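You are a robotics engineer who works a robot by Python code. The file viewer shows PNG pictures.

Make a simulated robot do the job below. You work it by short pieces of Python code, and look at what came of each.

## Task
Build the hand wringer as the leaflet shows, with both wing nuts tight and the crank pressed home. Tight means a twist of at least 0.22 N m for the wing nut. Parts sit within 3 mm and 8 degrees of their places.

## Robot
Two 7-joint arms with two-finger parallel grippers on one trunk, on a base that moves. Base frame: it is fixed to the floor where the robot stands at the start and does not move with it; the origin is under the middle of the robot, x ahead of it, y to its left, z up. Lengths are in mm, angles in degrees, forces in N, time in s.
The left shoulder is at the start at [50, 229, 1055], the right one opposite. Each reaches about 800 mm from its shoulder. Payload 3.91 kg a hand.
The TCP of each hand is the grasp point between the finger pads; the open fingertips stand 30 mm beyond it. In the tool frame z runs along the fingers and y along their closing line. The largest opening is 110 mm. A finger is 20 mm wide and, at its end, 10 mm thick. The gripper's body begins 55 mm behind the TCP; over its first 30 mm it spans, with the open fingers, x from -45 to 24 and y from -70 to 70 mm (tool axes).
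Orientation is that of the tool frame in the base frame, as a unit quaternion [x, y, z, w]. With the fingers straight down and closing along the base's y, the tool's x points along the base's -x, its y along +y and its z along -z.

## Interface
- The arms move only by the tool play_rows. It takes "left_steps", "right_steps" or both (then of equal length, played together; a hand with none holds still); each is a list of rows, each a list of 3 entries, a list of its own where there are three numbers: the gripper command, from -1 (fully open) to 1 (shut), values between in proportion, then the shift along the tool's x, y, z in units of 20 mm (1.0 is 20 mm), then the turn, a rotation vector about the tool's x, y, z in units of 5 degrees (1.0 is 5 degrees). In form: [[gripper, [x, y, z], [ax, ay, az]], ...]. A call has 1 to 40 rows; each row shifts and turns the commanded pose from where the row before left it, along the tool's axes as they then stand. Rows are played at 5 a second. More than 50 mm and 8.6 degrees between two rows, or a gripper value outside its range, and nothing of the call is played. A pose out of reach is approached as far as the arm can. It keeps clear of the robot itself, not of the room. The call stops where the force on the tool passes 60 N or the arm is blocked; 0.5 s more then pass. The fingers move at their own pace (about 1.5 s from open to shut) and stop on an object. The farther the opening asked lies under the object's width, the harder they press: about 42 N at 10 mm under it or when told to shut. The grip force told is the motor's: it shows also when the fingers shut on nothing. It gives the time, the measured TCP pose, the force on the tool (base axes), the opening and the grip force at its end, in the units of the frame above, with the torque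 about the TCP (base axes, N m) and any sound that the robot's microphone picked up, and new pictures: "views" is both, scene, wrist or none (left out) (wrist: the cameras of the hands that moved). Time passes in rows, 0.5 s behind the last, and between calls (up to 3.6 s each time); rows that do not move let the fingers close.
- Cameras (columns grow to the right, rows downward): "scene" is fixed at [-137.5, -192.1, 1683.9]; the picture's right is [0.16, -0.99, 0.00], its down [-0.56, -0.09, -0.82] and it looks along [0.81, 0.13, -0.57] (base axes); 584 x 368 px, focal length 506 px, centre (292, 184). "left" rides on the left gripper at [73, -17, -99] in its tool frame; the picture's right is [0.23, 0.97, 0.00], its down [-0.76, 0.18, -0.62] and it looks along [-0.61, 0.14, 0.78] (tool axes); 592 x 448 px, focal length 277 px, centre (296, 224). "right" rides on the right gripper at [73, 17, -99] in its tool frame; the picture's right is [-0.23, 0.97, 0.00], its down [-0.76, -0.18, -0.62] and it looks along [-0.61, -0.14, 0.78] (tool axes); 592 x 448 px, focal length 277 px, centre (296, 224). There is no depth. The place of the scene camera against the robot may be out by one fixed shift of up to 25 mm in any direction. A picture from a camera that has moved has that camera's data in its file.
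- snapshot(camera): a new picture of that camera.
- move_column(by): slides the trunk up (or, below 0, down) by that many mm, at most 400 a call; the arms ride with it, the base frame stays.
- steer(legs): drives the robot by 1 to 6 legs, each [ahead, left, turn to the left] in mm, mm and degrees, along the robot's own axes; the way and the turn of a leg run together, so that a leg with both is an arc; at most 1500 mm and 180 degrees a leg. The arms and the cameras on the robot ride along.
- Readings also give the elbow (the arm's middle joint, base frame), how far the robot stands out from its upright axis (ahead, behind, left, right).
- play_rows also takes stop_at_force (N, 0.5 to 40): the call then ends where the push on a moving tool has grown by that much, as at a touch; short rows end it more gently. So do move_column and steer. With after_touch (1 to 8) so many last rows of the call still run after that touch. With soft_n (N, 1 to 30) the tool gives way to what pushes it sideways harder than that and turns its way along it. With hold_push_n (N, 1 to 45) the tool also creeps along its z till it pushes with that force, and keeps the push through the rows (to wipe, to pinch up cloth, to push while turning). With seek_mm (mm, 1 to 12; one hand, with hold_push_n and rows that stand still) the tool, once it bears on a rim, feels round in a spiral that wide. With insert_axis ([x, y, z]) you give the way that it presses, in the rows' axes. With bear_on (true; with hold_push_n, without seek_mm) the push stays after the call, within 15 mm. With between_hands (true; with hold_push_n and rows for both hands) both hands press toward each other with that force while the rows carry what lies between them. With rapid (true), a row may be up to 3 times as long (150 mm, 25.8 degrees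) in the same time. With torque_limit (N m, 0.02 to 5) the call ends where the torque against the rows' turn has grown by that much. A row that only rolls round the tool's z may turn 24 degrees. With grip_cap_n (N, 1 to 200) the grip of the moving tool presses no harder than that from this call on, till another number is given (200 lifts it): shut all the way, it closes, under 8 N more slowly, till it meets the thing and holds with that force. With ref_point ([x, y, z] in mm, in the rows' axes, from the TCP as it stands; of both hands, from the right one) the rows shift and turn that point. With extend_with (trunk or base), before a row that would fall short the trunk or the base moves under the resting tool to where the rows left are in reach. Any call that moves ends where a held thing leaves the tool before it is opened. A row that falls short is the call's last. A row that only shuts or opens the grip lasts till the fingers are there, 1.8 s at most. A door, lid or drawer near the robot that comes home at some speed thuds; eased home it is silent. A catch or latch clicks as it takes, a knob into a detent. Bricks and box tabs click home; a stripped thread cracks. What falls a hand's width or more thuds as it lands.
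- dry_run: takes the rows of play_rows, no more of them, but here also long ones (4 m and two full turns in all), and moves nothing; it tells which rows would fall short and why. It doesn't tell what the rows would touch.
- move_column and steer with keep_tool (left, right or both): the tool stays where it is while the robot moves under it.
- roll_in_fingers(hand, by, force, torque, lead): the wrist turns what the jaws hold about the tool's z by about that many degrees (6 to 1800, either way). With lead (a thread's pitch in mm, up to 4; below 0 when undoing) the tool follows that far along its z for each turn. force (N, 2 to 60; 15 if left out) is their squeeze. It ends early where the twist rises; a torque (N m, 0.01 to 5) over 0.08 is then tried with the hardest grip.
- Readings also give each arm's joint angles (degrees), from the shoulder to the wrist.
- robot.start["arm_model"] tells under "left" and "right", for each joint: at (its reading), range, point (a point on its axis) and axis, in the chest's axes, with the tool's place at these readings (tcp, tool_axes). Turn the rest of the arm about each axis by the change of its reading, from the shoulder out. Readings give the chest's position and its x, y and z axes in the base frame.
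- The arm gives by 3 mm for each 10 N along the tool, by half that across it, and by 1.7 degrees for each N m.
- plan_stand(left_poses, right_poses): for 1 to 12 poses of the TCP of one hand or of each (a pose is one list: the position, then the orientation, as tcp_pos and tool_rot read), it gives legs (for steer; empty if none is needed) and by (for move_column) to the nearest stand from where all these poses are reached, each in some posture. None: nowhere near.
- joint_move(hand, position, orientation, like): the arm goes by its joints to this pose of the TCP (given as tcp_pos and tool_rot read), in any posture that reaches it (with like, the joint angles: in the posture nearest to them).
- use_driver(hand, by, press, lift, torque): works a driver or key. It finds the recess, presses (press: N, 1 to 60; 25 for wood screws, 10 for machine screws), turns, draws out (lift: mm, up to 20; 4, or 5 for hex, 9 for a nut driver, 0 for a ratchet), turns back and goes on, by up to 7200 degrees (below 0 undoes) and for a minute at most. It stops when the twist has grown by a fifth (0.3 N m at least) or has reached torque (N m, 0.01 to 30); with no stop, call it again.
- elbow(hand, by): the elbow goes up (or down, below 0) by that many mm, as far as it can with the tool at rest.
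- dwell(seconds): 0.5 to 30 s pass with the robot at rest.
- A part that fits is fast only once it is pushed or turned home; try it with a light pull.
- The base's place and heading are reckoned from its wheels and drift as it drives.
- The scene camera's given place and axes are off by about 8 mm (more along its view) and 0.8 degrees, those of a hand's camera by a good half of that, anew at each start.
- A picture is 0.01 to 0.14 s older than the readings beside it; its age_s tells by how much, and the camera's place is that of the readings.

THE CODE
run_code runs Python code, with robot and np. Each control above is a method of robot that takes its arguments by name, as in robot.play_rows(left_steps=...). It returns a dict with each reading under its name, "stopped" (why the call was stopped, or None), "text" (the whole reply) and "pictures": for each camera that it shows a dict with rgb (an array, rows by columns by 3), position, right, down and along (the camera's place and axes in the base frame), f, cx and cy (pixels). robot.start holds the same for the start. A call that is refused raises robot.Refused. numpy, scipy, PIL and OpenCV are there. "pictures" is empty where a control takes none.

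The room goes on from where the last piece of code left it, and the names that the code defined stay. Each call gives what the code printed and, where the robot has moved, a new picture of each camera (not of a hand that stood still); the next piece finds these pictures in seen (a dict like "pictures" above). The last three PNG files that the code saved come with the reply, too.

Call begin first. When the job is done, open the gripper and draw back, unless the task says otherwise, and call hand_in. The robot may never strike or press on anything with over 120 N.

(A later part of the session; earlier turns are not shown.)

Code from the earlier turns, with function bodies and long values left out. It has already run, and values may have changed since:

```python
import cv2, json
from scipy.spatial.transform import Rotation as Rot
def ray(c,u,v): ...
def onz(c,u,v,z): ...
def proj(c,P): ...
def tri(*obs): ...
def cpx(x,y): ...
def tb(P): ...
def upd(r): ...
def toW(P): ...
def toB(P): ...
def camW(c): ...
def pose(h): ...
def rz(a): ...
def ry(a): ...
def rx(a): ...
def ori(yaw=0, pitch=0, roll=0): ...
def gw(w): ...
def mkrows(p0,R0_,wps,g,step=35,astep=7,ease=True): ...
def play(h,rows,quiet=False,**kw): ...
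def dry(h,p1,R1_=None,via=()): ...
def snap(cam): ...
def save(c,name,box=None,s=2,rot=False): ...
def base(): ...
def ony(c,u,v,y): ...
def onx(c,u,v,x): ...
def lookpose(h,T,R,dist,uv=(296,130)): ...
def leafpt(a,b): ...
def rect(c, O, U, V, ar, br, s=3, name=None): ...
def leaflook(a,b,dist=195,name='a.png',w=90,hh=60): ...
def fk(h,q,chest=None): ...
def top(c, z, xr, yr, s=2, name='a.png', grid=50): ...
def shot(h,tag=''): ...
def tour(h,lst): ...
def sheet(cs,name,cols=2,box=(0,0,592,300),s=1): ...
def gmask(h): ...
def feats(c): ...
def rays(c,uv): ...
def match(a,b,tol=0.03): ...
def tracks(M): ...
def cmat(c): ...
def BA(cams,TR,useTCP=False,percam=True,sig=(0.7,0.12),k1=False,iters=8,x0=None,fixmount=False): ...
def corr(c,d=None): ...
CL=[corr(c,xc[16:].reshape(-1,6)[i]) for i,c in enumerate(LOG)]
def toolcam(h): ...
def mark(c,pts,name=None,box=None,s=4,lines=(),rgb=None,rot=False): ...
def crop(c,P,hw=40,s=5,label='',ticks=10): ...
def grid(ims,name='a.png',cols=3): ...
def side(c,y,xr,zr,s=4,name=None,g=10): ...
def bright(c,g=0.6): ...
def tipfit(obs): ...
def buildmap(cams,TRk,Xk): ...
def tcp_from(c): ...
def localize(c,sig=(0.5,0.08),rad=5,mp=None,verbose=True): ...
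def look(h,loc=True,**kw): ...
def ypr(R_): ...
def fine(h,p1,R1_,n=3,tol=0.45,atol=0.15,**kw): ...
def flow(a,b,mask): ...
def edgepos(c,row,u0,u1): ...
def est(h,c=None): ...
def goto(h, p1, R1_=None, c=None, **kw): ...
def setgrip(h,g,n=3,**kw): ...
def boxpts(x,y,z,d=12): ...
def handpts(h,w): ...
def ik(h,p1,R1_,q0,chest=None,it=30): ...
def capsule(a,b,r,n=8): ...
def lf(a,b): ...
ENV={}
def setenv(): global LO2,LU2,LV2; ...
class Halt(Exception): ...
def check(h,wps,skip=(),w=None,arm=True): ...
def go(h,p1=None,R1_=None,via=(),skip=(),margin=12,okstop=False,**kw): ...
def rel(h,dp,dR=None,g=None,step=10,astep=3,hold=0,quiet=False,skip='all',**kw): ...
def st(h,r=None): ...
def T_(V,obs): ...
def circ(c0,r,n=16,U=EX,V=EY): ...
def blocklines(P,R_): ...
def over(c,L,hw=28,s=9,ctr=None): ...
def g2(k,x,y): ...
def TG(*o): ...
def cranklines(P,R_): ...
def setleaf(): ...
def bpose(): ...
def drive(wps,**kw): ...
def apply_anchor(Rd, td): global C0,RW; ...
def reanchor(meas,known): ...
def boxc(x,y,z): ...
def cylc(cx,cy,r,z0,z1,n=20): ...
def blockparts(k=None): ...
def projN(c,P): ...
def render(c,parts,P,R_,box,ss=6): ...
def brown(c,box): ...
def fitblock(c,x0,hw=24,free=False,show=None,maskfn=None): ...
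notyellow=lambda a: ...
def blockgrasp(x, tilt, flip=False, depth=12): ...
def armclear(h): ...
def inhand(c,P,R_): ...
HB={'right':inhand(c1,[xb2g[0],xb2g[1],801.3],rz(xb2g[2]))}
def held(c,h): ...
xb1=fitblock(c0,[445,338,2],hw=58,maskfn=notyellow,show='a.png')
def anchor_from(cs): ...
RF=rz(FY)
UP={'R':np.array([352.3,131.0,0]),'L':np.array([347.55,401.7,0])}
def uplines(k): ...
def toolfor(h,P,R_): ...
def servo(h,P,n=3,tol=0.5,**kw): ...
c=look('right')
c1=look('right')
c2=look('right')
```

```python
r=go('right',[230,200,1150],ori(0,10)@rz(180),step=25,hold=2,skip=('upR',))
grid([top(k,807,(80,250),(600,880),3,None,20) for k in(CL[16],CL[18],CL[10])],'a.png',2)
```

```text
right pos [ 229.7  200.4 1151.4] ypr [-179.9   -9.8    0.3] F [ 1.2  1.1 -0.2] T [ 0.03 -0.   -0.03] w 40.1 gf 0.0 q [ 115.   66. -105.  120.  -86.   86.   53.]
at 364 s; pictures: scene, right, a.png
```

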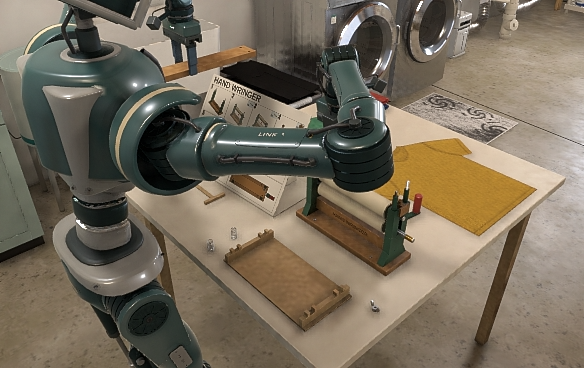

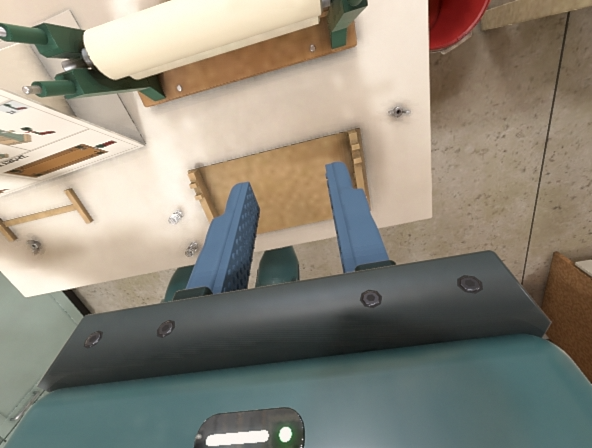

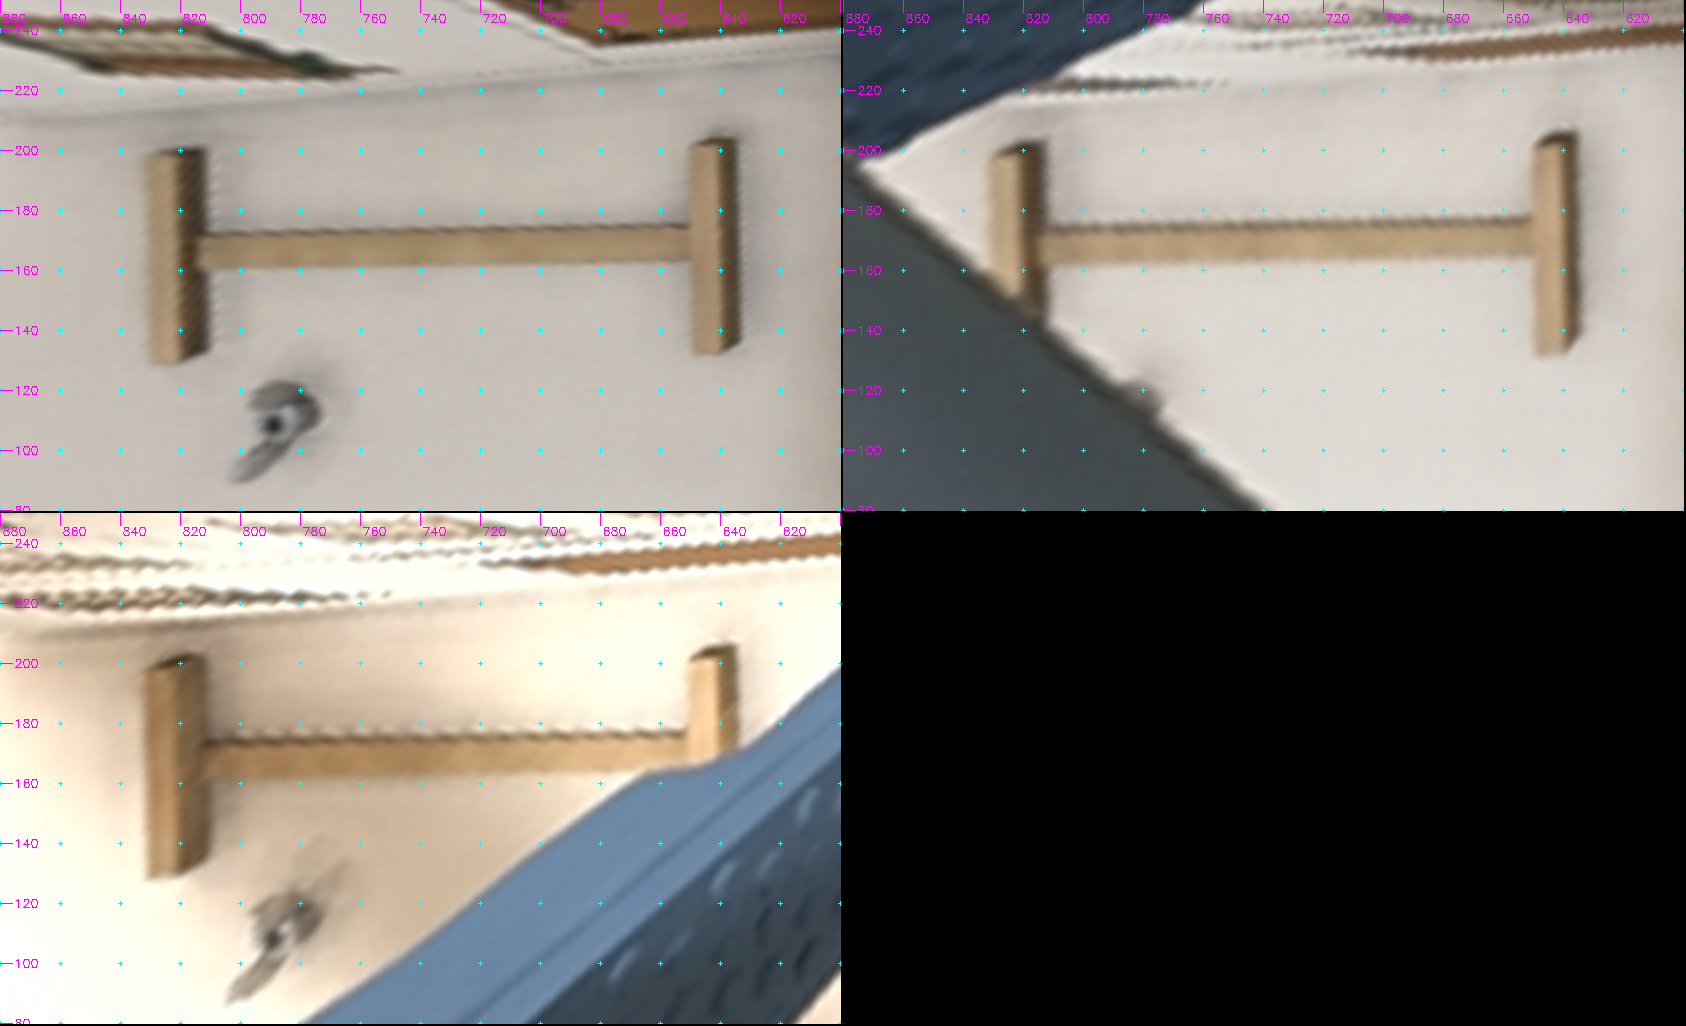

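```python
Rb_=ori(91,-0.2,0.1)
r=go('left',[165,681,1180],Rb_,step=20,astep=5)
r=go('left',[165,681,875],Rb_,step=20,hold=2)
c=look('left',sig=(0.8,0.1));print(est('left',c)[0],ypr(c['Rv']))
r=goto('left',[166,681,848],Rb_,c=c,step=6,hold=2,stop_at_force=4,skip=('table',))
r=rel('left',[0,0,-16],step=1.2,hold=2,stop_at_force=3.5,okstop=True)
c=look('left');print(est('left',c)[0],ypr(c['Rv']))
```

```text
left pos [ 164.4  679.2 1178.2] ypr [91.  -0.6  0. ] F [-0.2 -0.4 -1.7] T [-0.11  0.    0.02] w 57.1 gf 42.0 q [114.  57. -96. 127. -71.  93. -19.]
 clearance {'leaflet': 40, 'table': 43} arm {}
left pos [166.4 683.9 875.2] ypr [91.   0.3  0.1] F [ 0.6 -0.6 -1.9] T [-0.09  0.    0.01] w 57.1 gf 41.7 q [  78.   49. -117.  115. -115.   62.  -14.]
loc n 11 inl 10 d [-0.3  -0.35 -0.26 -0.01  0.01 -0.02] sd [0.4  0.47 0.69 0.08 0.04 0.06]
[165.83 683.57 875.29] [90.96  0.29  0.1 ]
 clearance {'leaflet': 26} arm {}
left pos [163.5 682.  848.8] ypr [91.1 -0.3  0.3] F [-0.1  0.2 -2.1] T [-0.09 -0.02 -0.01] w 57.1 gf 42.2 q [  75.   47. -119.  112. -117.   58.  -14.]
left pos [164.5 680.4 842.3] ypr [91.1 -0.2  0.2] F [-0.3 -0.4 -2. ] T [-0.08 -0.01  0.02] w 57.1 gf 42.0 q [  74.   47. -119.  111. -118.   58.  -13.]
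    stopped in row 9 (left hand): the force on the tool changed by as much as was asked; the commanded pose now lies on the row's line, as far along as the tool got
loc n 5 inl 3 d [-0.24  0.05 -0.22 -0.01 -0.05 -0.03] sd [0.39 0.44 0.47 0.07 0.05 0.06]
[163.91 680.99 841.87] [91.06 -0.29  0.21]
at 377 s; pictures: scene, left
```

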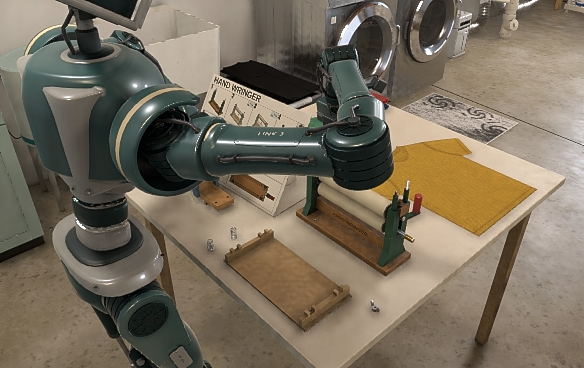

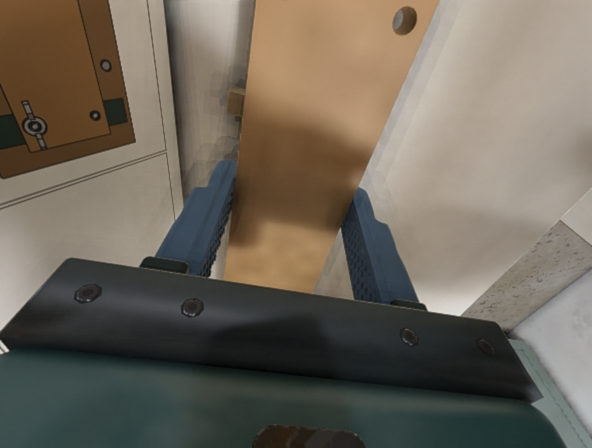

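```python
r=rel('left',[0,0,-0.8],hold=2)
r=setgrip('left',gw(68),n=4)
r=rel('left',[0,0,60],step=10)
r=go('left',[150,700,1080],ori(30,0),step=25,hold=2,g=-1)
c=look('left');cbar=c
top(c,824,(80,250),(560,910),3,'a.png',20);
```

```text
left pos [164.  680.4 840.8] ypr [91.   0.1  0.1] F [-0.9  0.8  2.6] T [ 0.07 -0.09  0.01] w 57.1 gf 41.3 q [  74.   47. -119.  111. -118.   58.  -13.]
left pos [164.  680.4 840.8] ypr [91.   0.1  0.1] F [-0.1  0.3 -0.4] T [ 0.   -0.02 -0.01] w 68.3 gf 0.1 q [  74.   47. -119.  111. -118.   58.  -13.]
left pos [165.1 680.3 899.9] ypr [91.  -0.1  0.1] F [-0.   0.2 -0.3] T [0.   0.   0.02] w 68.3 gf 0.0 q [  81.   51. -116.  119. -113.   65.  -14.]
 clearance {'leaflet': 38} arm {}
left pos [ 148.3  701.3 1080.8] ypr [30.3 -0.3 -0.3] F [-0.3 -0.2 -0.2] T [0.01 0.01 0.01] w 109.8 gf 0.0 q [ 106.   63. -108.  133.  -87.   82.  -81.]
loc n 43 inl 38 d [-0.52 -0.44 -0.48 -0.01  0.06 -0.1 ] sd [0.35 0.33 0.29 0.05 0.04 0.05]
at 383 s; pictures: scene, left, a.png
```

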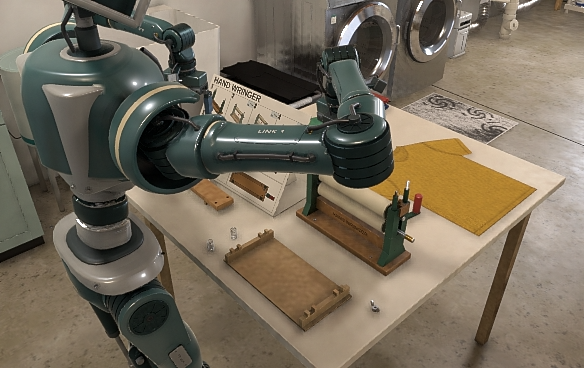

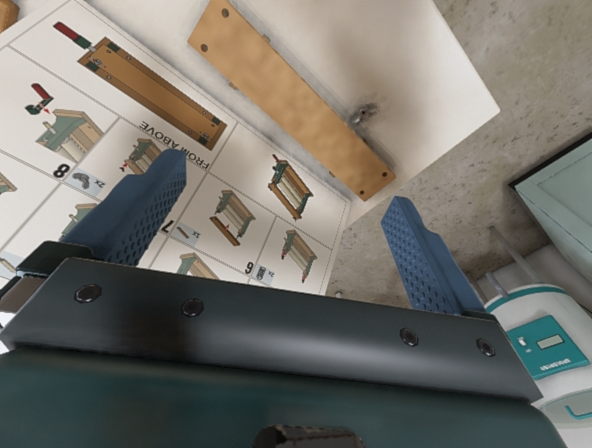

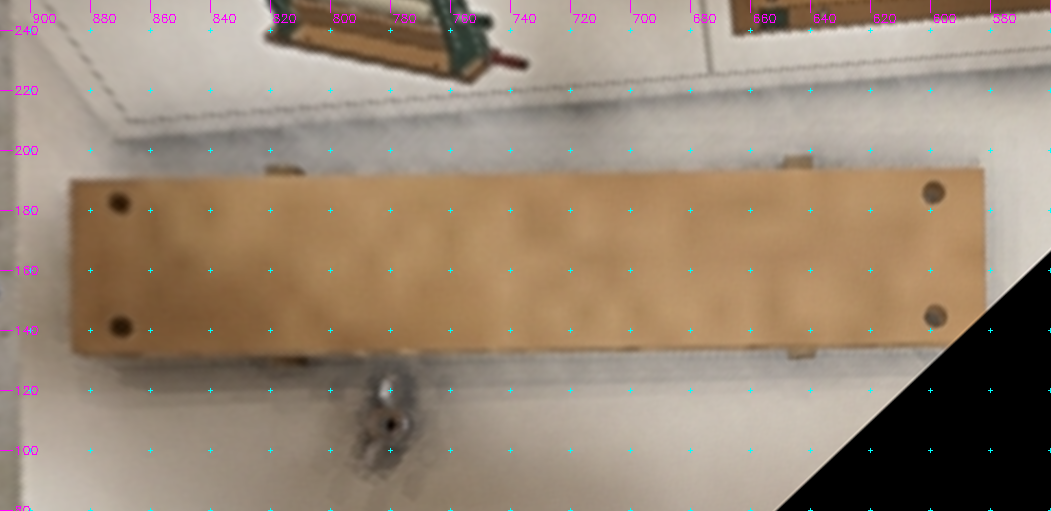

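```python
ENV['bar']=boxpts((132,194),(582,887),(801,825),12)
ENV['cloth']=boxpts((535,780),(630,850),(801,860),15)
r=go('left',[150,690,1210],ori(0,0),step=25)
r=go('right',[150,200,1215],ori(0,0)@rz(120),step=25,g=gw(56))
r=drive([(-335,475,None),(-335,360,90),(-275,360,None)])
cr=look('right',sig=(8,0.8),rad=12)
```

```text
left pos [ 151.9  690.6 1208.5] ypr [-0.1  0.1  0.1] F [ 0.1 -0.6  0. ] T [-0.    0.02  0.02] w 109.8 gf 0.0 q [ 120.   58.  -95.  126.  -65.   98. -111.]
right pos [ 148.6  202.3 1215.3] ypr [-120.     0.1   -0. ] F [0.  0.8 0.7] T [ 0.02  0.   -0.01] w 56.2 gf 0.1 q [124.  69. -98. 125. -66. 102.  -2.]
drive [-270.3  363.1   88.1] None [406.0, 295.0, 542.0, 575.0] 395.2
loc n 66 inl 45 d [ 0.19  0.47 -0.68  0.08  0.06  0.1 ] sd [1.97 0.73 1.33 0.03 0.11 0.05]
at 395 s; pictures: scene, right, left
```

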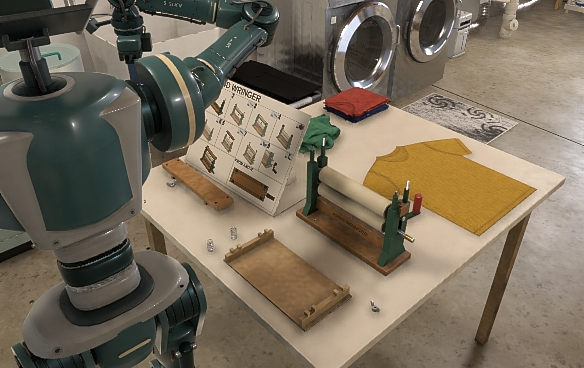

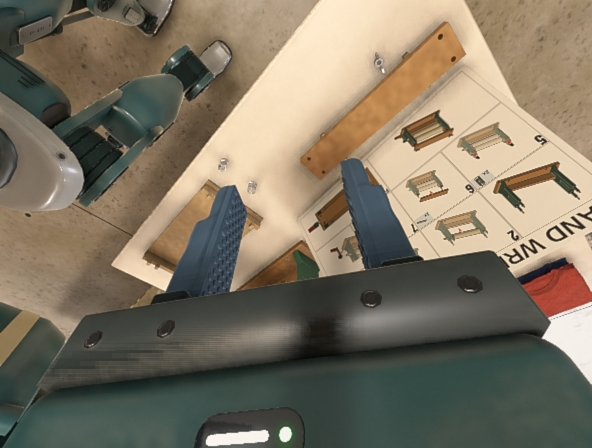

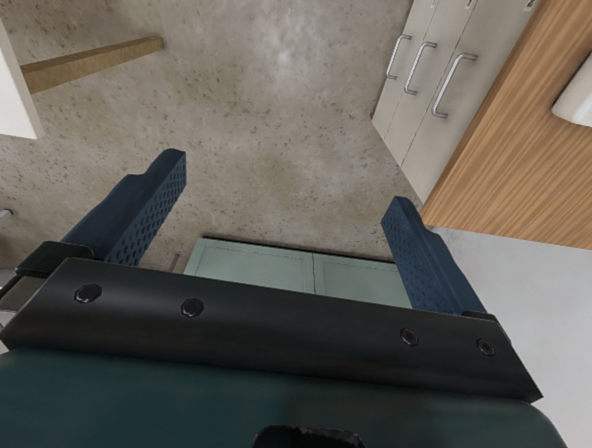

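```python
st('right');base()
Pg,Rg=blockgrasp(xb1,0,True,depth=10.5);print(Pg,ypr(Rg))
wp=[([230,520,1200],ori(-90,0)),([380,340,1150],ori(-150,0)),([455,338,1100],Rg),([455,338,930],Rg)]
dry('right',Pg,Rg,via=wp);print(check('right',wp+[(Pg,Rg)],w=56))
```

```text
right pos [  16.2  683.9 1215.3] ypr [-31.7  -0.    0. ] F [ 0.5  0.5 -0.7] T [-0.01 -0.01 -0.01] w 56.2 gf 0.1 q [124.  69. -98. 125. -66. 102.  -2.]
base [-270.27  363.09    0.  ] 88.80000000000001 chest [-268.63  363.12 1262.8 ] [406.0, 295.0, 542.0, 575.0] [-484.0, 19.0]
[446.17 339.6  848.3 ] [-166.16   -0.      0.  ]
18 every row is in reach
({'upL': 6, 'rollers': 14, 'table': 17}, {'upL': 35, 'rollers': 46})
at 395 s; pictures: scene
```

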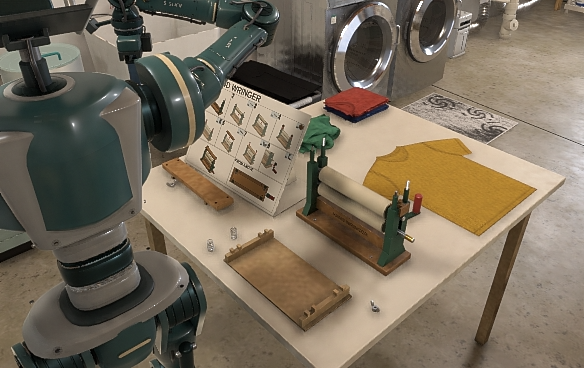

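```python
Pg,Rg=blockgrasp(xb1,-12,True,depth=10.5);print(Pg,ypr(Rg))
wp=[([230,520,1200],ori(-90,0)),([380,340,1150],ori(-150,0)),([460,338,1090],Rg),([460,338,930],Rg)]
dry('right',Pg,Rg,via=wp);print(check('right',wp+[(Pg,Rg)],w=56))
r=go('right',*wp[2],via=wp[:2],step=25,hold=2);armclear('right')
c=look('right',sig=(3,0.4),rad=8);anchor_from([c])
```

```text
[452.22 341.09 847.64] [-166.16   12.      0.  ]
18 every row is in reach
({'upL': 27, 'rollers': 36, 'table': 15}, {'upL': 40})
right pos [ 459.   339.3 1090.8] ypr [-166.2   12.1   -0. ] F [-0.1 -0.2  0.1] T [ 0.01  0.02 -0.02] w 56.2 gf 0.1 q [ 79. 126. -89.  63. -78.  98.  12.]
 elbow [ 220.  237. 1295.] wrist [ 499.  349. 1276.] axis distances {}
loc n 81 inl 41 d [-0.06  3.81  0.17 -0.07  0.08 -0.04] sd [0.5  0.27 0.39 0.03 0.06 0.05]
anchor turn -0.04 t [-0.29  4.19  0.17] spread [[0.0, 0.0, 0.0]]
at 402 s; pictures: scene, right
```

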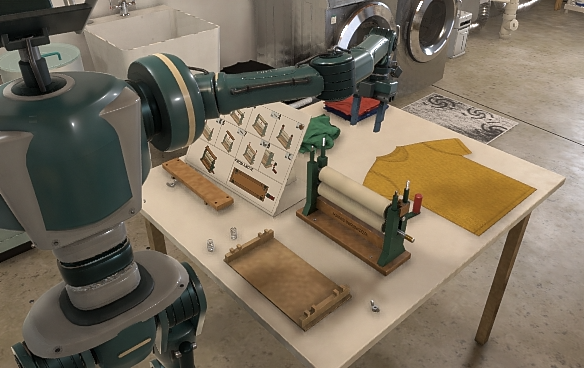

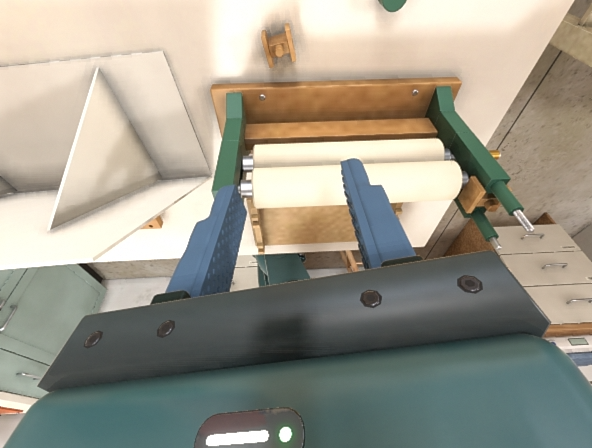

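```python
c=look('right');xb1=fitblock(c,xb1,hw=28,maskfn=notyellow)
Pg,Rg=blockgrasp(xb1,-12,True,depth=10.5)
r=goto('right',Pg+[4,0,120],Rg,c=c,step=15,hold=1,stop_at_force=8);armclear('right')
r=goto('right',Pg+[0,0,45],Rg,step=10,hold=2,stop_at_force=6);armclear('right')
c=look('right');xb1=fitblock(c,xb1,hw=40,maskfn=notyellow,show='a.png')
```

```text
loc n 76 inl 44 d [ 0.01  0.03  0.1  -0.07  0.07 -0.01] sd [0.33 0.22 0.28 0.02 0.04 0.03]
block [444.68 343.56  13.88] rms 0.104
 clearance {'upL': 32, 'rollers': 58} arm {}
right pos [453.7 346.  966.9] ypr [-166.1   12.1    0.2] F [ 0.4 -0.2 -1.2] T [ 0.   -0.02  0.01] w 56.2 gf 0.1 q [  93.  122. -114.   61.  -78.   82.   11.]
 elbow [ 228.  252. 1251.] wrist [ 492.  357. 1154.] axis distances {}
 clearance {'upL': 25, 'rollers': 36, 'table': 59} arm {}
right pos [452.7 346.5 891.8] ypr [-166.    11.6   -0.3] F [-0.9 -0.   0.1] T [-0.04 -0.02  0.  ] w 56.2 gf 0.0 q [ 104.  120. -131.   54.  -76.   74.    8.]
 elbow [ 233.  270. 1212.] wrist [ 489.  354. 1078.] axis distances {'leaflet-fore': 151, 'upL-fore': 110, 'rollers-fore': 149}
loc n 0 inl 0 d [0. 0. 0. 0. 0. 0.] sd [0.5  0.5  0.5  0.08 0.08 0.08]
block [444.33 345.43  14.1 ] rms 0.156
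at 410 s; pictures: scene, right, a.png
```

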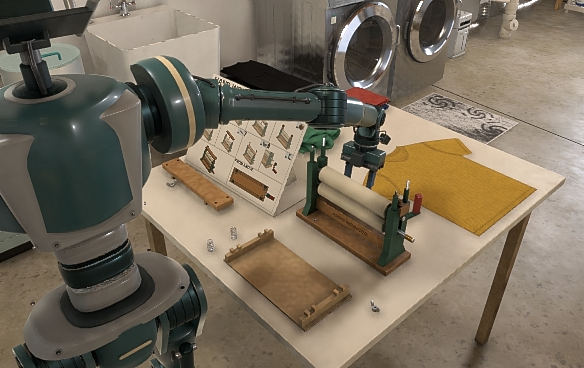

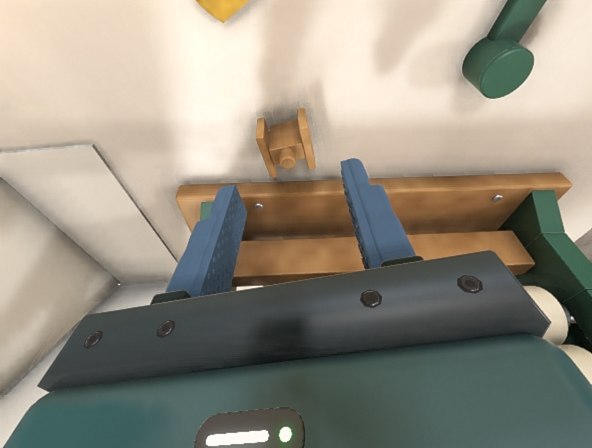

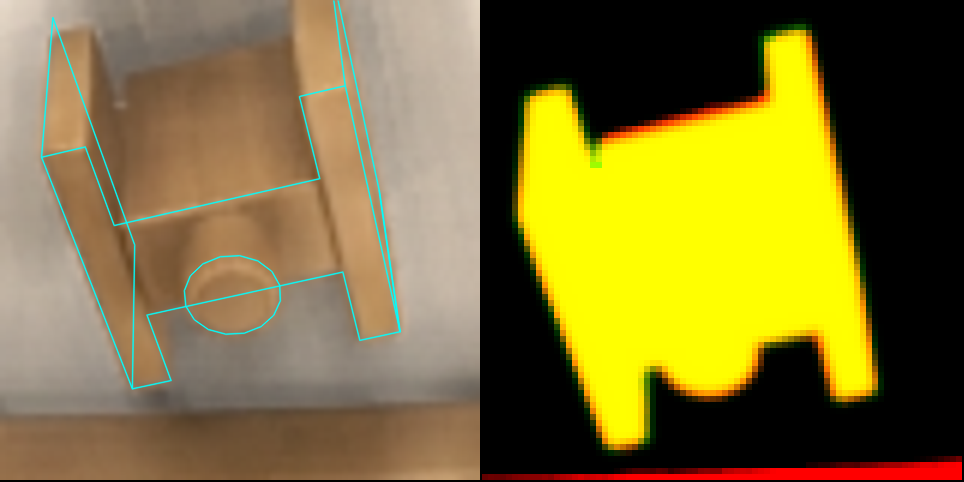

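```python
def nobase(c):
    # leave out the frame's base and the fingers from the outline fit
    def f(a): return notyellow(a)
    return f
def fitblock2(c,x0,hw,show=None):
    m=proj(c,[x0[0],x0[1],817]).round().astype(int);box=(max(m[0]-hw,0),max(m[1]-hw,0),m[0]+hw,m[1]+hw)
    near=cv2.dilate((render(c,blockparts(),np.array([x0[0],x0[1],801.3]),rz(x0[2]),box)>0.3).astype(np.uint8),np.ones((13,13)))
    uu,vv=np.meshgrid(np.arange(box[0],box[2])+.5,np.arange(box[1],box[3])+.5);D=rays(c,np.c_[uu.ravel(),vv.ravel()]);Q=c['position']+D*((801.3-c['position'][2])/D[:,2:])
    free=(Q[:,0]>403).reshape(uu.shape)
    return fitblock(c,x0,hw=hw,show=show,maskfn=lambda a:near*free*cv2.erode((a[...,2]<a[...,0]+5).astype(np.uint8),np.ones((3,3))))
Pg,Rg=blockgrasp(xb1,-12,True,depth=10.5)
p0,R0_=pose('right')
r=go('right',p0+Pg+[0,0,18]-c['tcpv'],Rg@c['Rv'].T@R0_,step=6,hold=2,skip=('table',),stop_at_force=5);armclear('right')
c=look('right',loc=False);xb1=fitblock2(c,xb1,44);Pg,Rg=blockgrasp(xb1,-12,True,depth=10.5);e=Pg-c['tcpv'];print(e)
assert np.abs(e[:2]).max()<4
r=rel('right',e,step=4,hold=2,stop_at_force=5);armclear('right')
c0=look('right',loc=False);xb1=fitblock2(c0,xb1,48,show='a.png');e=c0['tcpv']-blockgrasp(xb1,-12,True,depth=10.5)[0];print(e,ypr(c0['Rv']))
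```

```text
clearance {'upL': 26, 'rollers': 37} arm {'upL': 48}
right pos [450.5 347.2 865.8] ypr [-165.9   12.1    0.1] F [0.5 0.  0.1] T [-0.01  0.   -0.02] w 56.2 gf 0.1 q [ 111.  118. -140.   50.  -76.   72.    6.]
 elbow [ 236.  282. 1197.] wrist [ 488.  357. 1051.] axis distances {'leaflet-fore': 143, 'upL-fore': 92, 'rollers-fore': 127}
block [445.05 344.21  13.98] rms 0.083
[ -0.46   0.4  -18.23]
right pos [450.  347.  848.5] ypr [-166.    12.1    0.2] F [-0.   0.5  0.4] T [ 0.    0.   -0.02] w 56.2 gf 0.0 q [ 126.  122. -139.   45.  -90.   77.    5.]
 elbow [ 226.  286. 1162.] wrist [ 489.  357. 1034.] axis distances {'leaflet-fore': 141, 'upL-fore': 78, 'rollers-fore': 107}
block [445.94 346.21  14.  ] rms 0.063
[-0.2   0.02 -0.22] [-165.92   12.03    0.05]
at 414 s; pictures: scene, right, a.png
```

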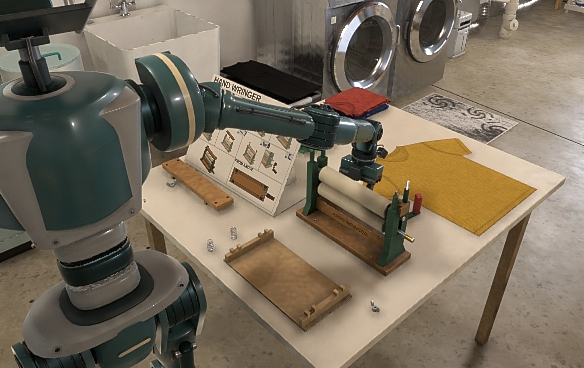

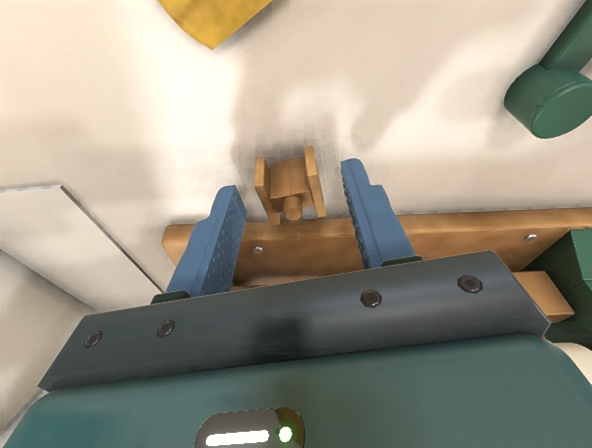

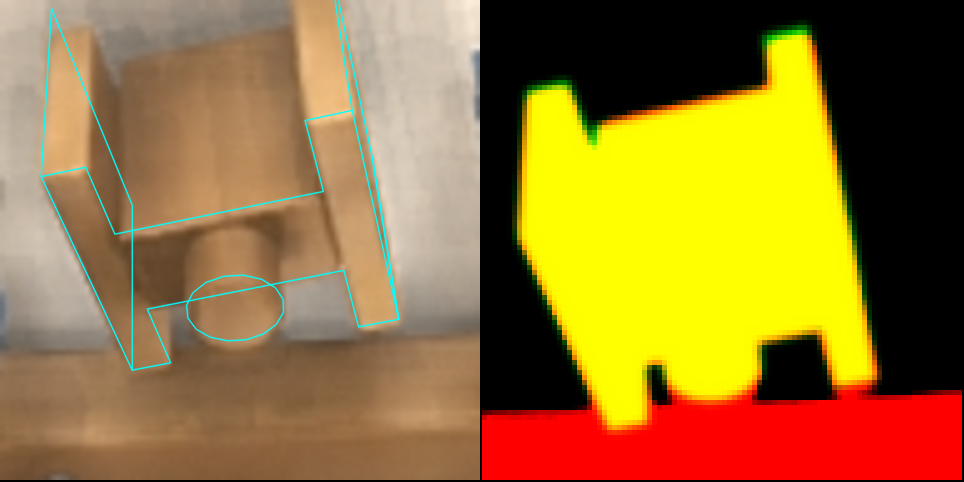

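```python
r=setgrip('right',1,grip_cap_n=25)
c1=look('right',loc=False);xb1g=fitblock2(c1,xb1,48)
HB['right']=inhand(c1,[xb1g[0],xb1g[1],801.3],rz(xb1g[2]+180));print(HB['right'][0],Rot.from_matrix(HB['right'][1]).as_rotvec(degrees=True))
r=rel('right',[4,0,60],step=10,hold=2)
c2=look('right',loc=False)
grid([over(c1,blocklines(*held(c1,'right')),44,6),over(c2,blocklines(*held(c2,'right')),44,6)],'b.png',2)
r=go('right',[458,343,1120],None,step=20)
Pt,Rt=toolfor('right',UP['L']+[0,0,1060],RF);print(Pt,ypr(Rt))
_,Rn=pose('right')
wp=[([400,330,1130],rz(83)@Rn),([345,370,1125],Rt)]
dry('right',toolfor('right',UP['L']+[0,0,955],RF)[0],Rt,via=wp+[(Pt,Rt)]);print(check('right',wp+[(Pt,Rt),toolfor('right',UP['L']+[0,0,955],RF)]))
```

```text
right pos [449.8 347.3 848.4] ypr [-166.    12.1    0.2] F [ 0.3 -0.   1.7] T [-0.01  0.03  0.01] w 31.0 gf 24.4 q [ 126.  122. -139.   45.  -90.   77.    5.]
block [445.06 345.57  13.27] rms 0.062
[ 4.1 -0.6 47.4] [   0.99 -168.     -0.47]
right pos [454.8 347.3 906.9] ypr [-166.    12.1    0.2] F [0.1 0.2 0.3] T [0. 0. 0.] w 31.0 gf 23.9 q [ 115.  124. -124.   54.  -93.   84.    9.]
 clearance {'upL': 30, 'rollers': 43} arm {}
right pos [ 456.8  342.3 1122. ] ypr [-166.    12.1    0.2] F [-0.2 -0.8  0.9] T [ 0.03  0.01 -0.01] w 31.0 gf 24.8 q [ 76. 126. -83.  64. -79. 102.  12.]
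[ 341.7   401.93 1107.22] [ 1.6  12.    0.25]
18 right hand would fall short: row 15, 17, 18 (row 15: joint 2, 6 at its end (1 is at the shoulder); short by 4.0 mm and 3.0 degrees; another posture of the arm reaches the last pose; with extend_with the robot looks for a place from which the rows are in reach)
({'leaflet': 20, 'upL': 5, 'rollers': 3}, {})
at 421 s; pictures: scene, right, b.png
```

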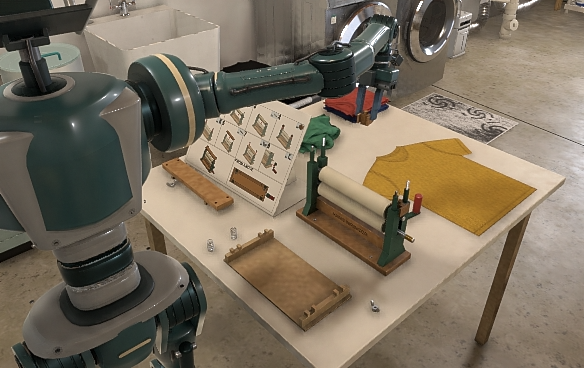

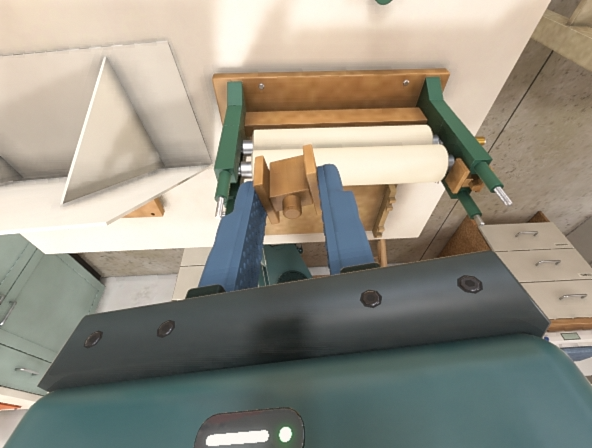

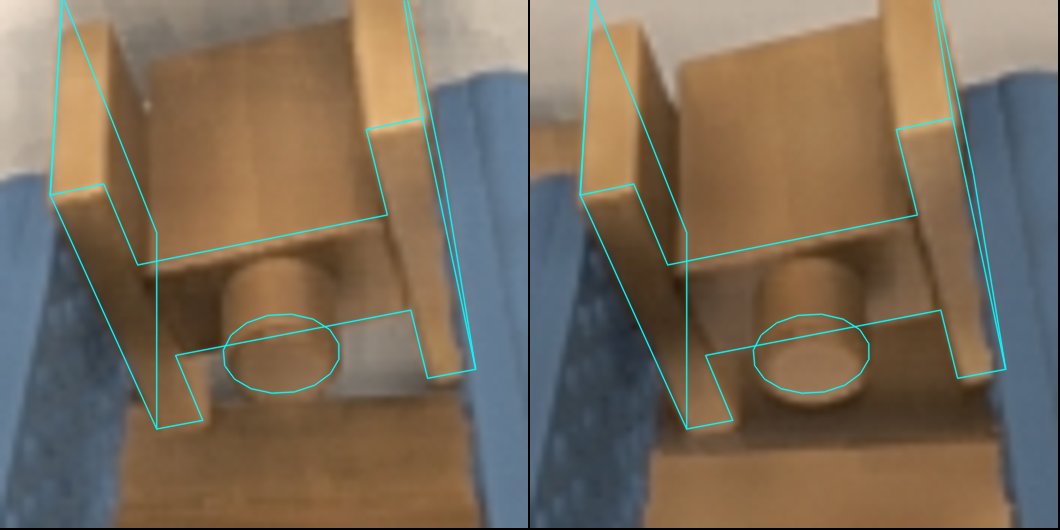

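```python
r=drive([(-270,245,None)])
c=look('right',sig=(5,0.5),rad=10);anchor_from([c])
_,Rn=pose('right')
wp=[([400,300,1130],rz(83)@Rn),([345,370,1125],Rt)]
dry('right',toolfor('right',UP['L']+[0,0,955],RF)[0],Rt,via=wp+[(Pt,Rt)]);print(check('right',wp+[(Pt,Rt),toolfor('right',UP['L']+[0,0,955],RF)]))
```

```text
drive [-269.2  248.6   87.8] None [375.0, 295.0, 543.0, 849.0] 422.2
loc n 139 inl 111 d [ 2.2  -1.14  0.26 -0.08  0.04  0.07] sd [0.6  0.58 0.58 0.03 0.04 0.03]
anchor turn 0.07 t [ 2.46 -1.78  0.26] spread [[0.0, -0.0, 0.0]]
18 every row is in reach
({'leaflet': 20, 'upL': 5, 'rollers': 3}, {})
at 422 s; pictures: scene, right, left
```

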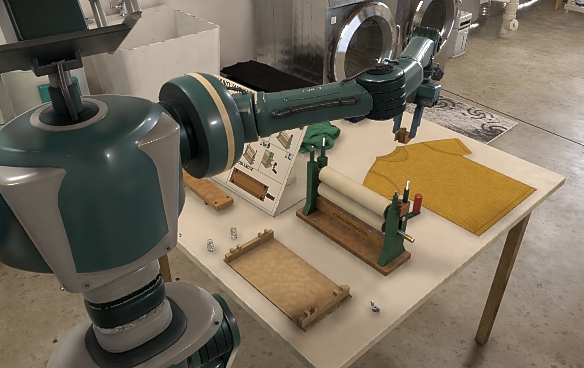

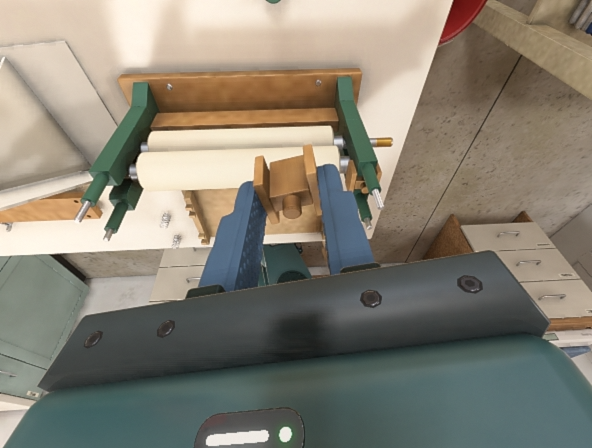

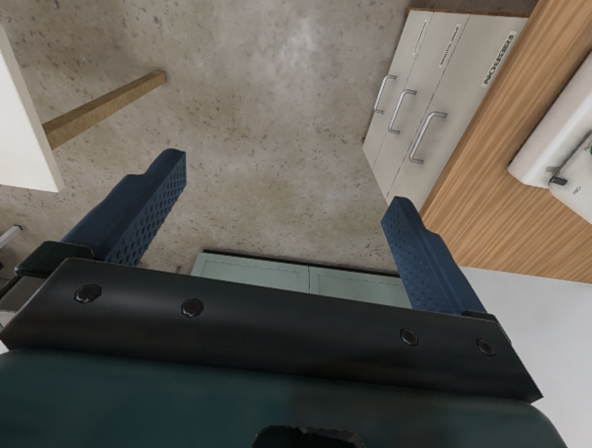

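```python
r=go('right',Pt,Rt,via=wp,step=20,hold=2);armclear('right')
c=look('right',sig=(1.5,0.15));print(held(c,'right')[0])
Pt,Rt=toolfor('right',UP['L']+[0,0,1035],RF)
r=goto('right',Pt,Rt,c=c,step=5,hold=2,skip=('upL','rollers'),stop_at_force=3)
c=look('right',sig=(1.5,0.15));print(held(c,'right')[0])
Pt,Rt=toolfor('right',UP['L']+[0,0,990],RF)
r=goto('right',Pt,Rt,c=c,step=5,hold=2,skip=('upL','rollers'),stop_at_force=3)
c=look('right',sig=(1.5,0.15));print(held(c,'right')[0],Rot.from_matrix(RF.T@held(c,'right')[1]).as_rotvec(degrees=True))
grid([over(c,uplines('L')+blocklines(*held(c,'right')),70,6),over(c,[],70,6,ctr=UP['L']+[0,0,1005])],'a.png',2)
```

```text
clearance {'upL': 43} arm {}
right pos [ 342.5  402.2 1106.5] ypr [ 1.7 11.8  0.2] F [-0.6 -0.5 -0.7] T [-0.01 -0.01 -0.01] w 31.0 gf 23.9 q [  77.  127.  -80.  115.  -94.   83. -104.]
 elbow [ 215.  114. 1308.] wrist [ 302.  401. 1292.] axis distances {}
loc n 65 inl 44 d [-1.04  0.46 -0.5   0.01  0.01  0.07] sd [0.24 0.21 0.2  0.04 0.04 0.03]
[ 346.31  402.06 1059.55]
 clearance {'leaflet': 55} arm {}
right pos [ 343.8  401.1 1083.6] ypr [ 1.6 12.1  0.2] F [ 0.1 -0.3  0.6] T [-0.04 -0.01  0.02] w 31.0 gf 24.5 q [  76.  127.  -84.  116.  -96.   79. -103.]
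loc n 49 inl 34 d [-1.21  0.9  -0.12 -0.02  0.06  0.09] sd [0.24 0.33 0.27 0.06 0.04 0.03]
[ 348.1   401.55 1035.77]
 clearance {'leaflet': 41} arm {}
right pos [ 341.8  400.3 1037.3] ypr [ 1.6 12.2  0.2] F [-1.   0.4  0.9] T [ 0.02 -0.04 -0.01] w 31.0 gf 24.2 q [  75.  125.  -92.  115. -100.   71. -100.]
loc n 35 inl 22 d [-0.81  0.36 -0.01  0.13  0.09 -0.02] sd [0.29 0.31 0.29 0.07 0.06 0.05]
[346.59 401.79 989.84] [ 0.05 -0.1   0.14]
at 433 s; pictures: scene, right, a.png
```

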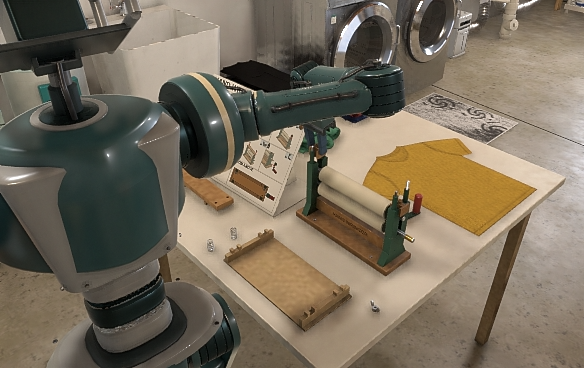

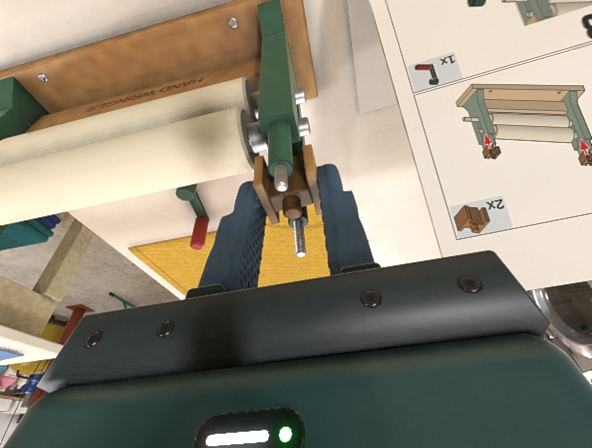

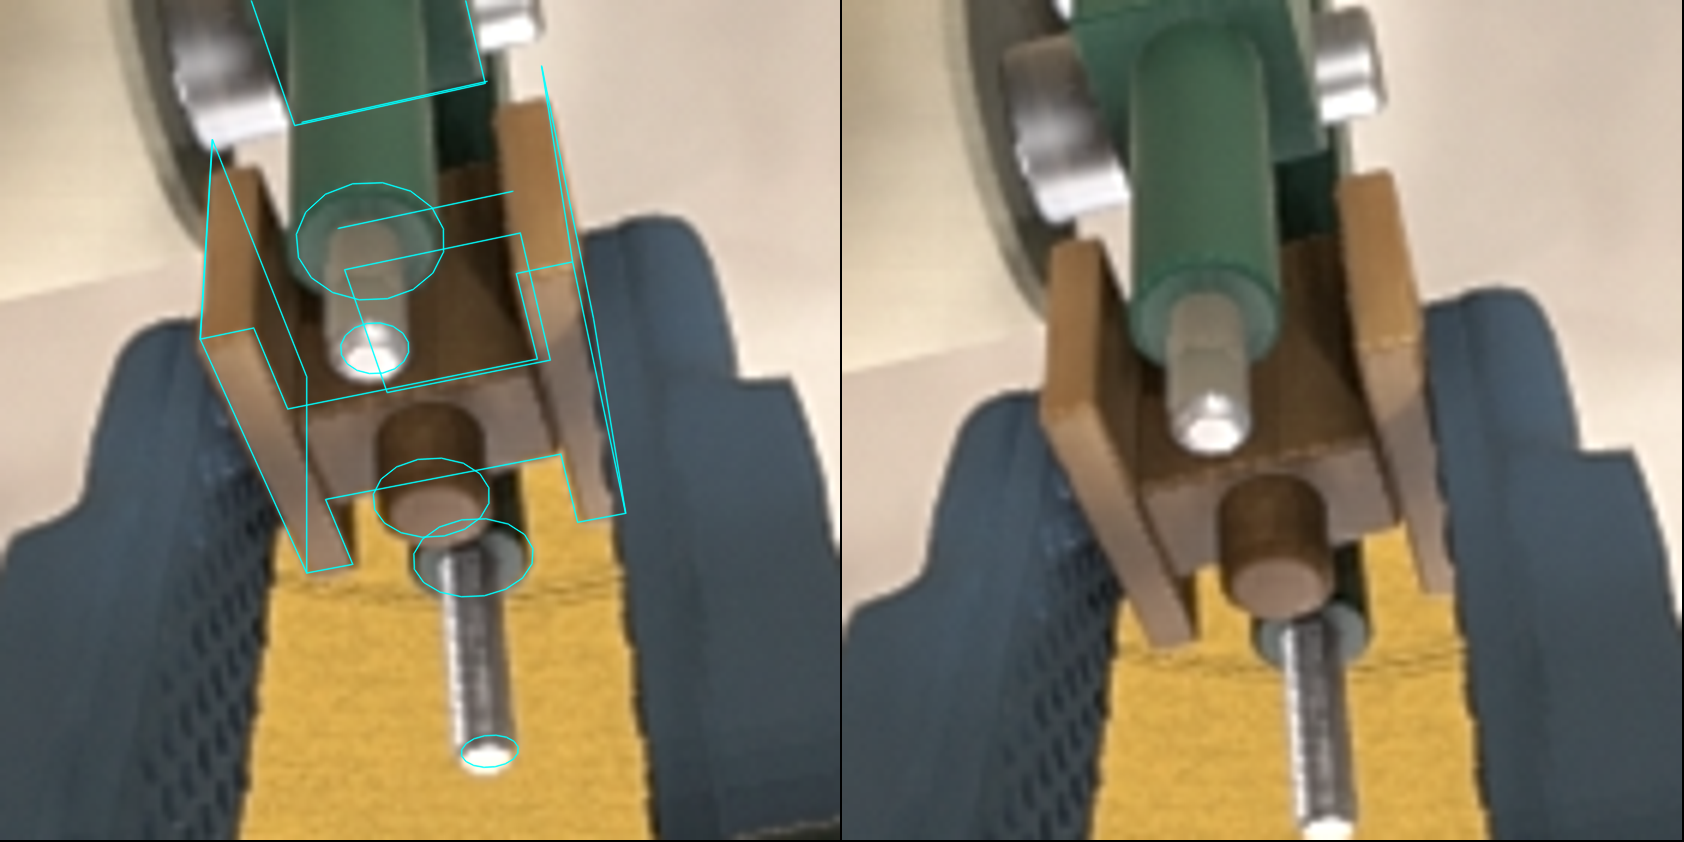

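```python
def servo(h,P,n=3,tol=0.5,**kw):
    for i in range(n+1):
        c=look(h,verbose=False,sig=(1.0,0.12));e=np.array(P)-held(c,h)[0];print(' servo e',e,'inl',c.get('inl'),'sd',c['sd'][:3])
        if np.abs(e[:2]).max()<tol or i==n: return c
        rel(h,e*[0.8,0.8,0.6],hold=2,quiet=True,**kw)
r=rel('right',[0.9,-0.3,-5],hold=2)
c=servo('right',UP['L']+[0,-0.3,985])
r=rel('right',[0,0,-16],step=1.5,hold=2,stop_at_force=4,okstop=True)
c=look('right',sig=(1.0,0.12));print(held(c,'right')[0])
if not r['stopped']:
    e=UP['L']+[0,-0.3,0]-held(c,'right')[0]
    r=rel('right',[e[0]*.6,e[1]*.6,-18],step=1.2,hold=2,stop_at_force=4,okstop=True)
    c=look('right',sig=(1.0,0.12));print(held(c,'right')[0])
grid([over(c,uplines('L')+blocklines(*held(c,'right')),70,6)],'a.png',1)
```

```text
right pos [ 343.   399.6 1031.7] ypr [ 1.6 12.2  0.2] F [ 0.4 -0.5 -0.9] T [ 0.02  0.   -0.02] w 31.0 gf 24.2 q [  75.  125.  -92.  115. -101.   70. -100.]
 servo e [-0.39  0.43  0.28] inl 31 sd [0.26 0.34 0.25]
right pos [ 342.6  400.6 1016.7] ypr [ 1.6 11.9  0.2] F [-1.9 -0.1  0.9] T [ 0.    0.11 -0.02] w 31.0 gf 24.3 q [  77.  124.  -97.  114. -103.   68.  -99.]
loc n 37 inl 26 d [-0.92  0.73  0.22  0.04  0.1   0.06] sd [0.31 0.33 0.26 0.07 0.05 0.04]
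[348.48 401.53 969.45]
right pos [ 344.1  401.3 1003.8] ypr [ 1.7 12.1  0. ] F [-0.6 -1.6 -0.1] T [-0.03  0.04 -0.03] w 31.0 gf 24.8 q [  77.  122.  -99.  113. -104.   66.  -98.]
    stopped in row 15 (right hand): the force on the tool changed by as much as was asked; the commanded pose now lies on the row's line, as far along as the tool got
loc n 24 inl 16 d [-1.26  0.37 -0.4   0.04  0.12  0.07] sd [0.31 0.37 0.31 0.08 0.06 0.05]
[348.32 402.13 956.3 ]
at 441 s; pictures: scene, right, a.png
```

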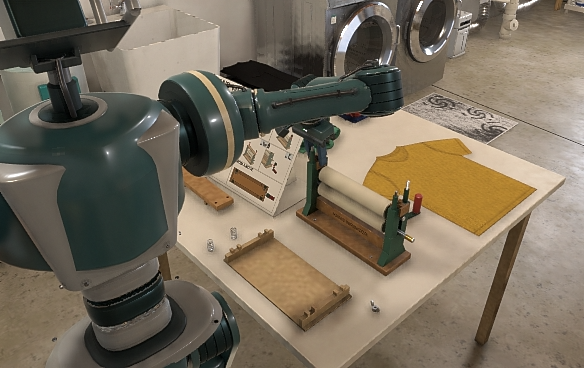

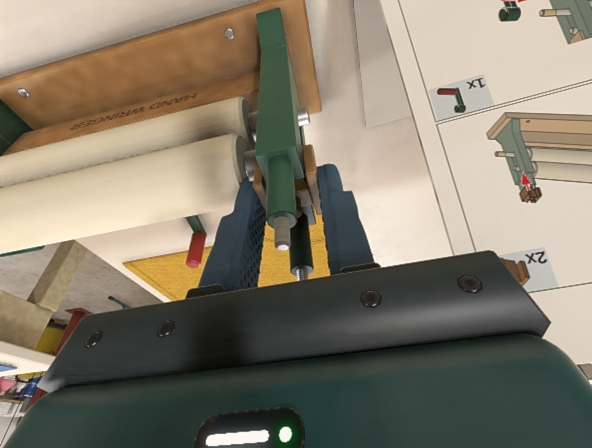

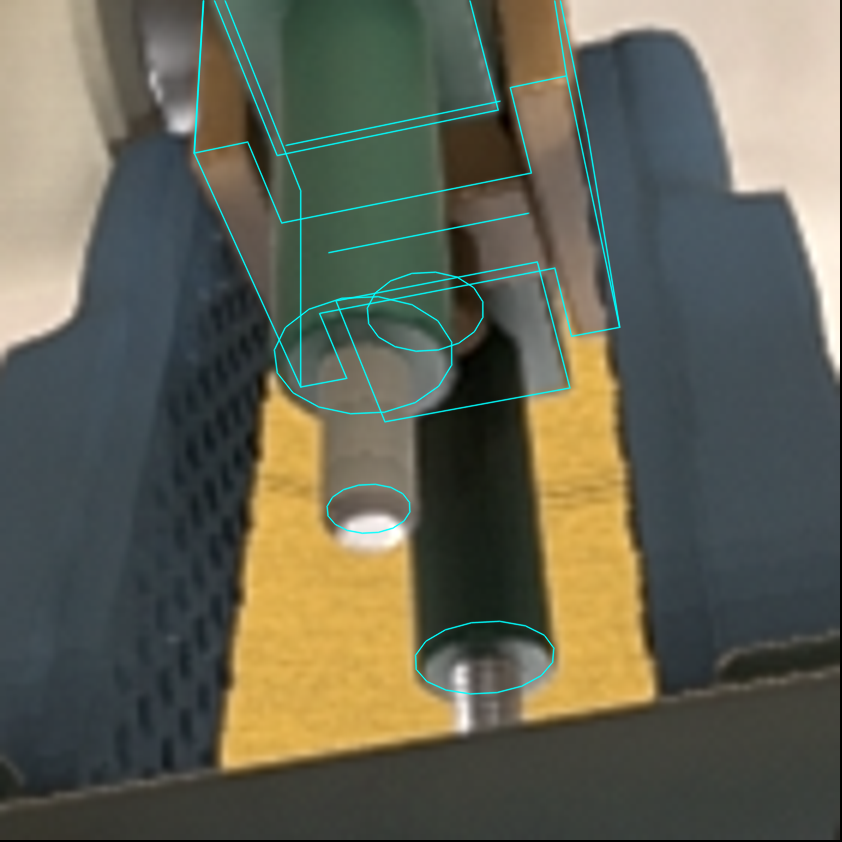

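```python
r=setgrip('right',gw(40),n=4)
r=rel('right',[0,0,100],step=10,hold=2)
c2=look('right',sig=(1.0,0.12))
grid([over(c2,uplines('L')+blocklines(UP['L']+[0.3,0,955],RF),42,10)],'a.png',1)
for k in('R','L'): ENV['up'+k]=np.vstack([ENV['up'+k],boxpts((UP[k][0]-16,UP[k][0]+16),(UP[k][1]-16,UP[k][1]+16),(958,992),6)])
Rk=ori(172.5,0);Pk=np.array([491.4,223.2,832])
_,Rn=pose('right')
wp=[([400,300,1130],ori(-90,0)),([480,230,1090],ori(-170,0)),([491,223,950],Rk)]
dry('right',Pk,Rk,via=wp);print(check('right',wp+[(Pk,Rk)],w=50))
```

```text
right pos [ 344.5  402.7 1003.5] ypr [ 1.7 12.1  0. ] F [ 0.2  0.1 -0.3] T [-0.01  0.02 -0.05] w 40.2 gf 0.1 q [  77.  122.  -99.  113. -104.   66.  -98.]
right pos [ 343.   401.  1103.2] ypr [ 1.7 12.1  0.1] F [ 0.2  0.4 -0.1] T [0.   0.01 0.03] w 40.2 gf 0.0 q [  76.  127.  -80.  115.  -95.   82. -103.]
loc n 122 inl 102 d [-1.3   1.28 -0.63  0.03  0.01  0.1 ] sd [0.18 0.19 0.2  0.03 0.03 0.03]
20 every row is in reach
({'leaflet': 59, 'upR': 56, 'upL': 40, 'crank': 10, 'table': 0}, {'upR': 30, 'rollers': 55})
at 445 s; pictures: scene, right, a.png
```

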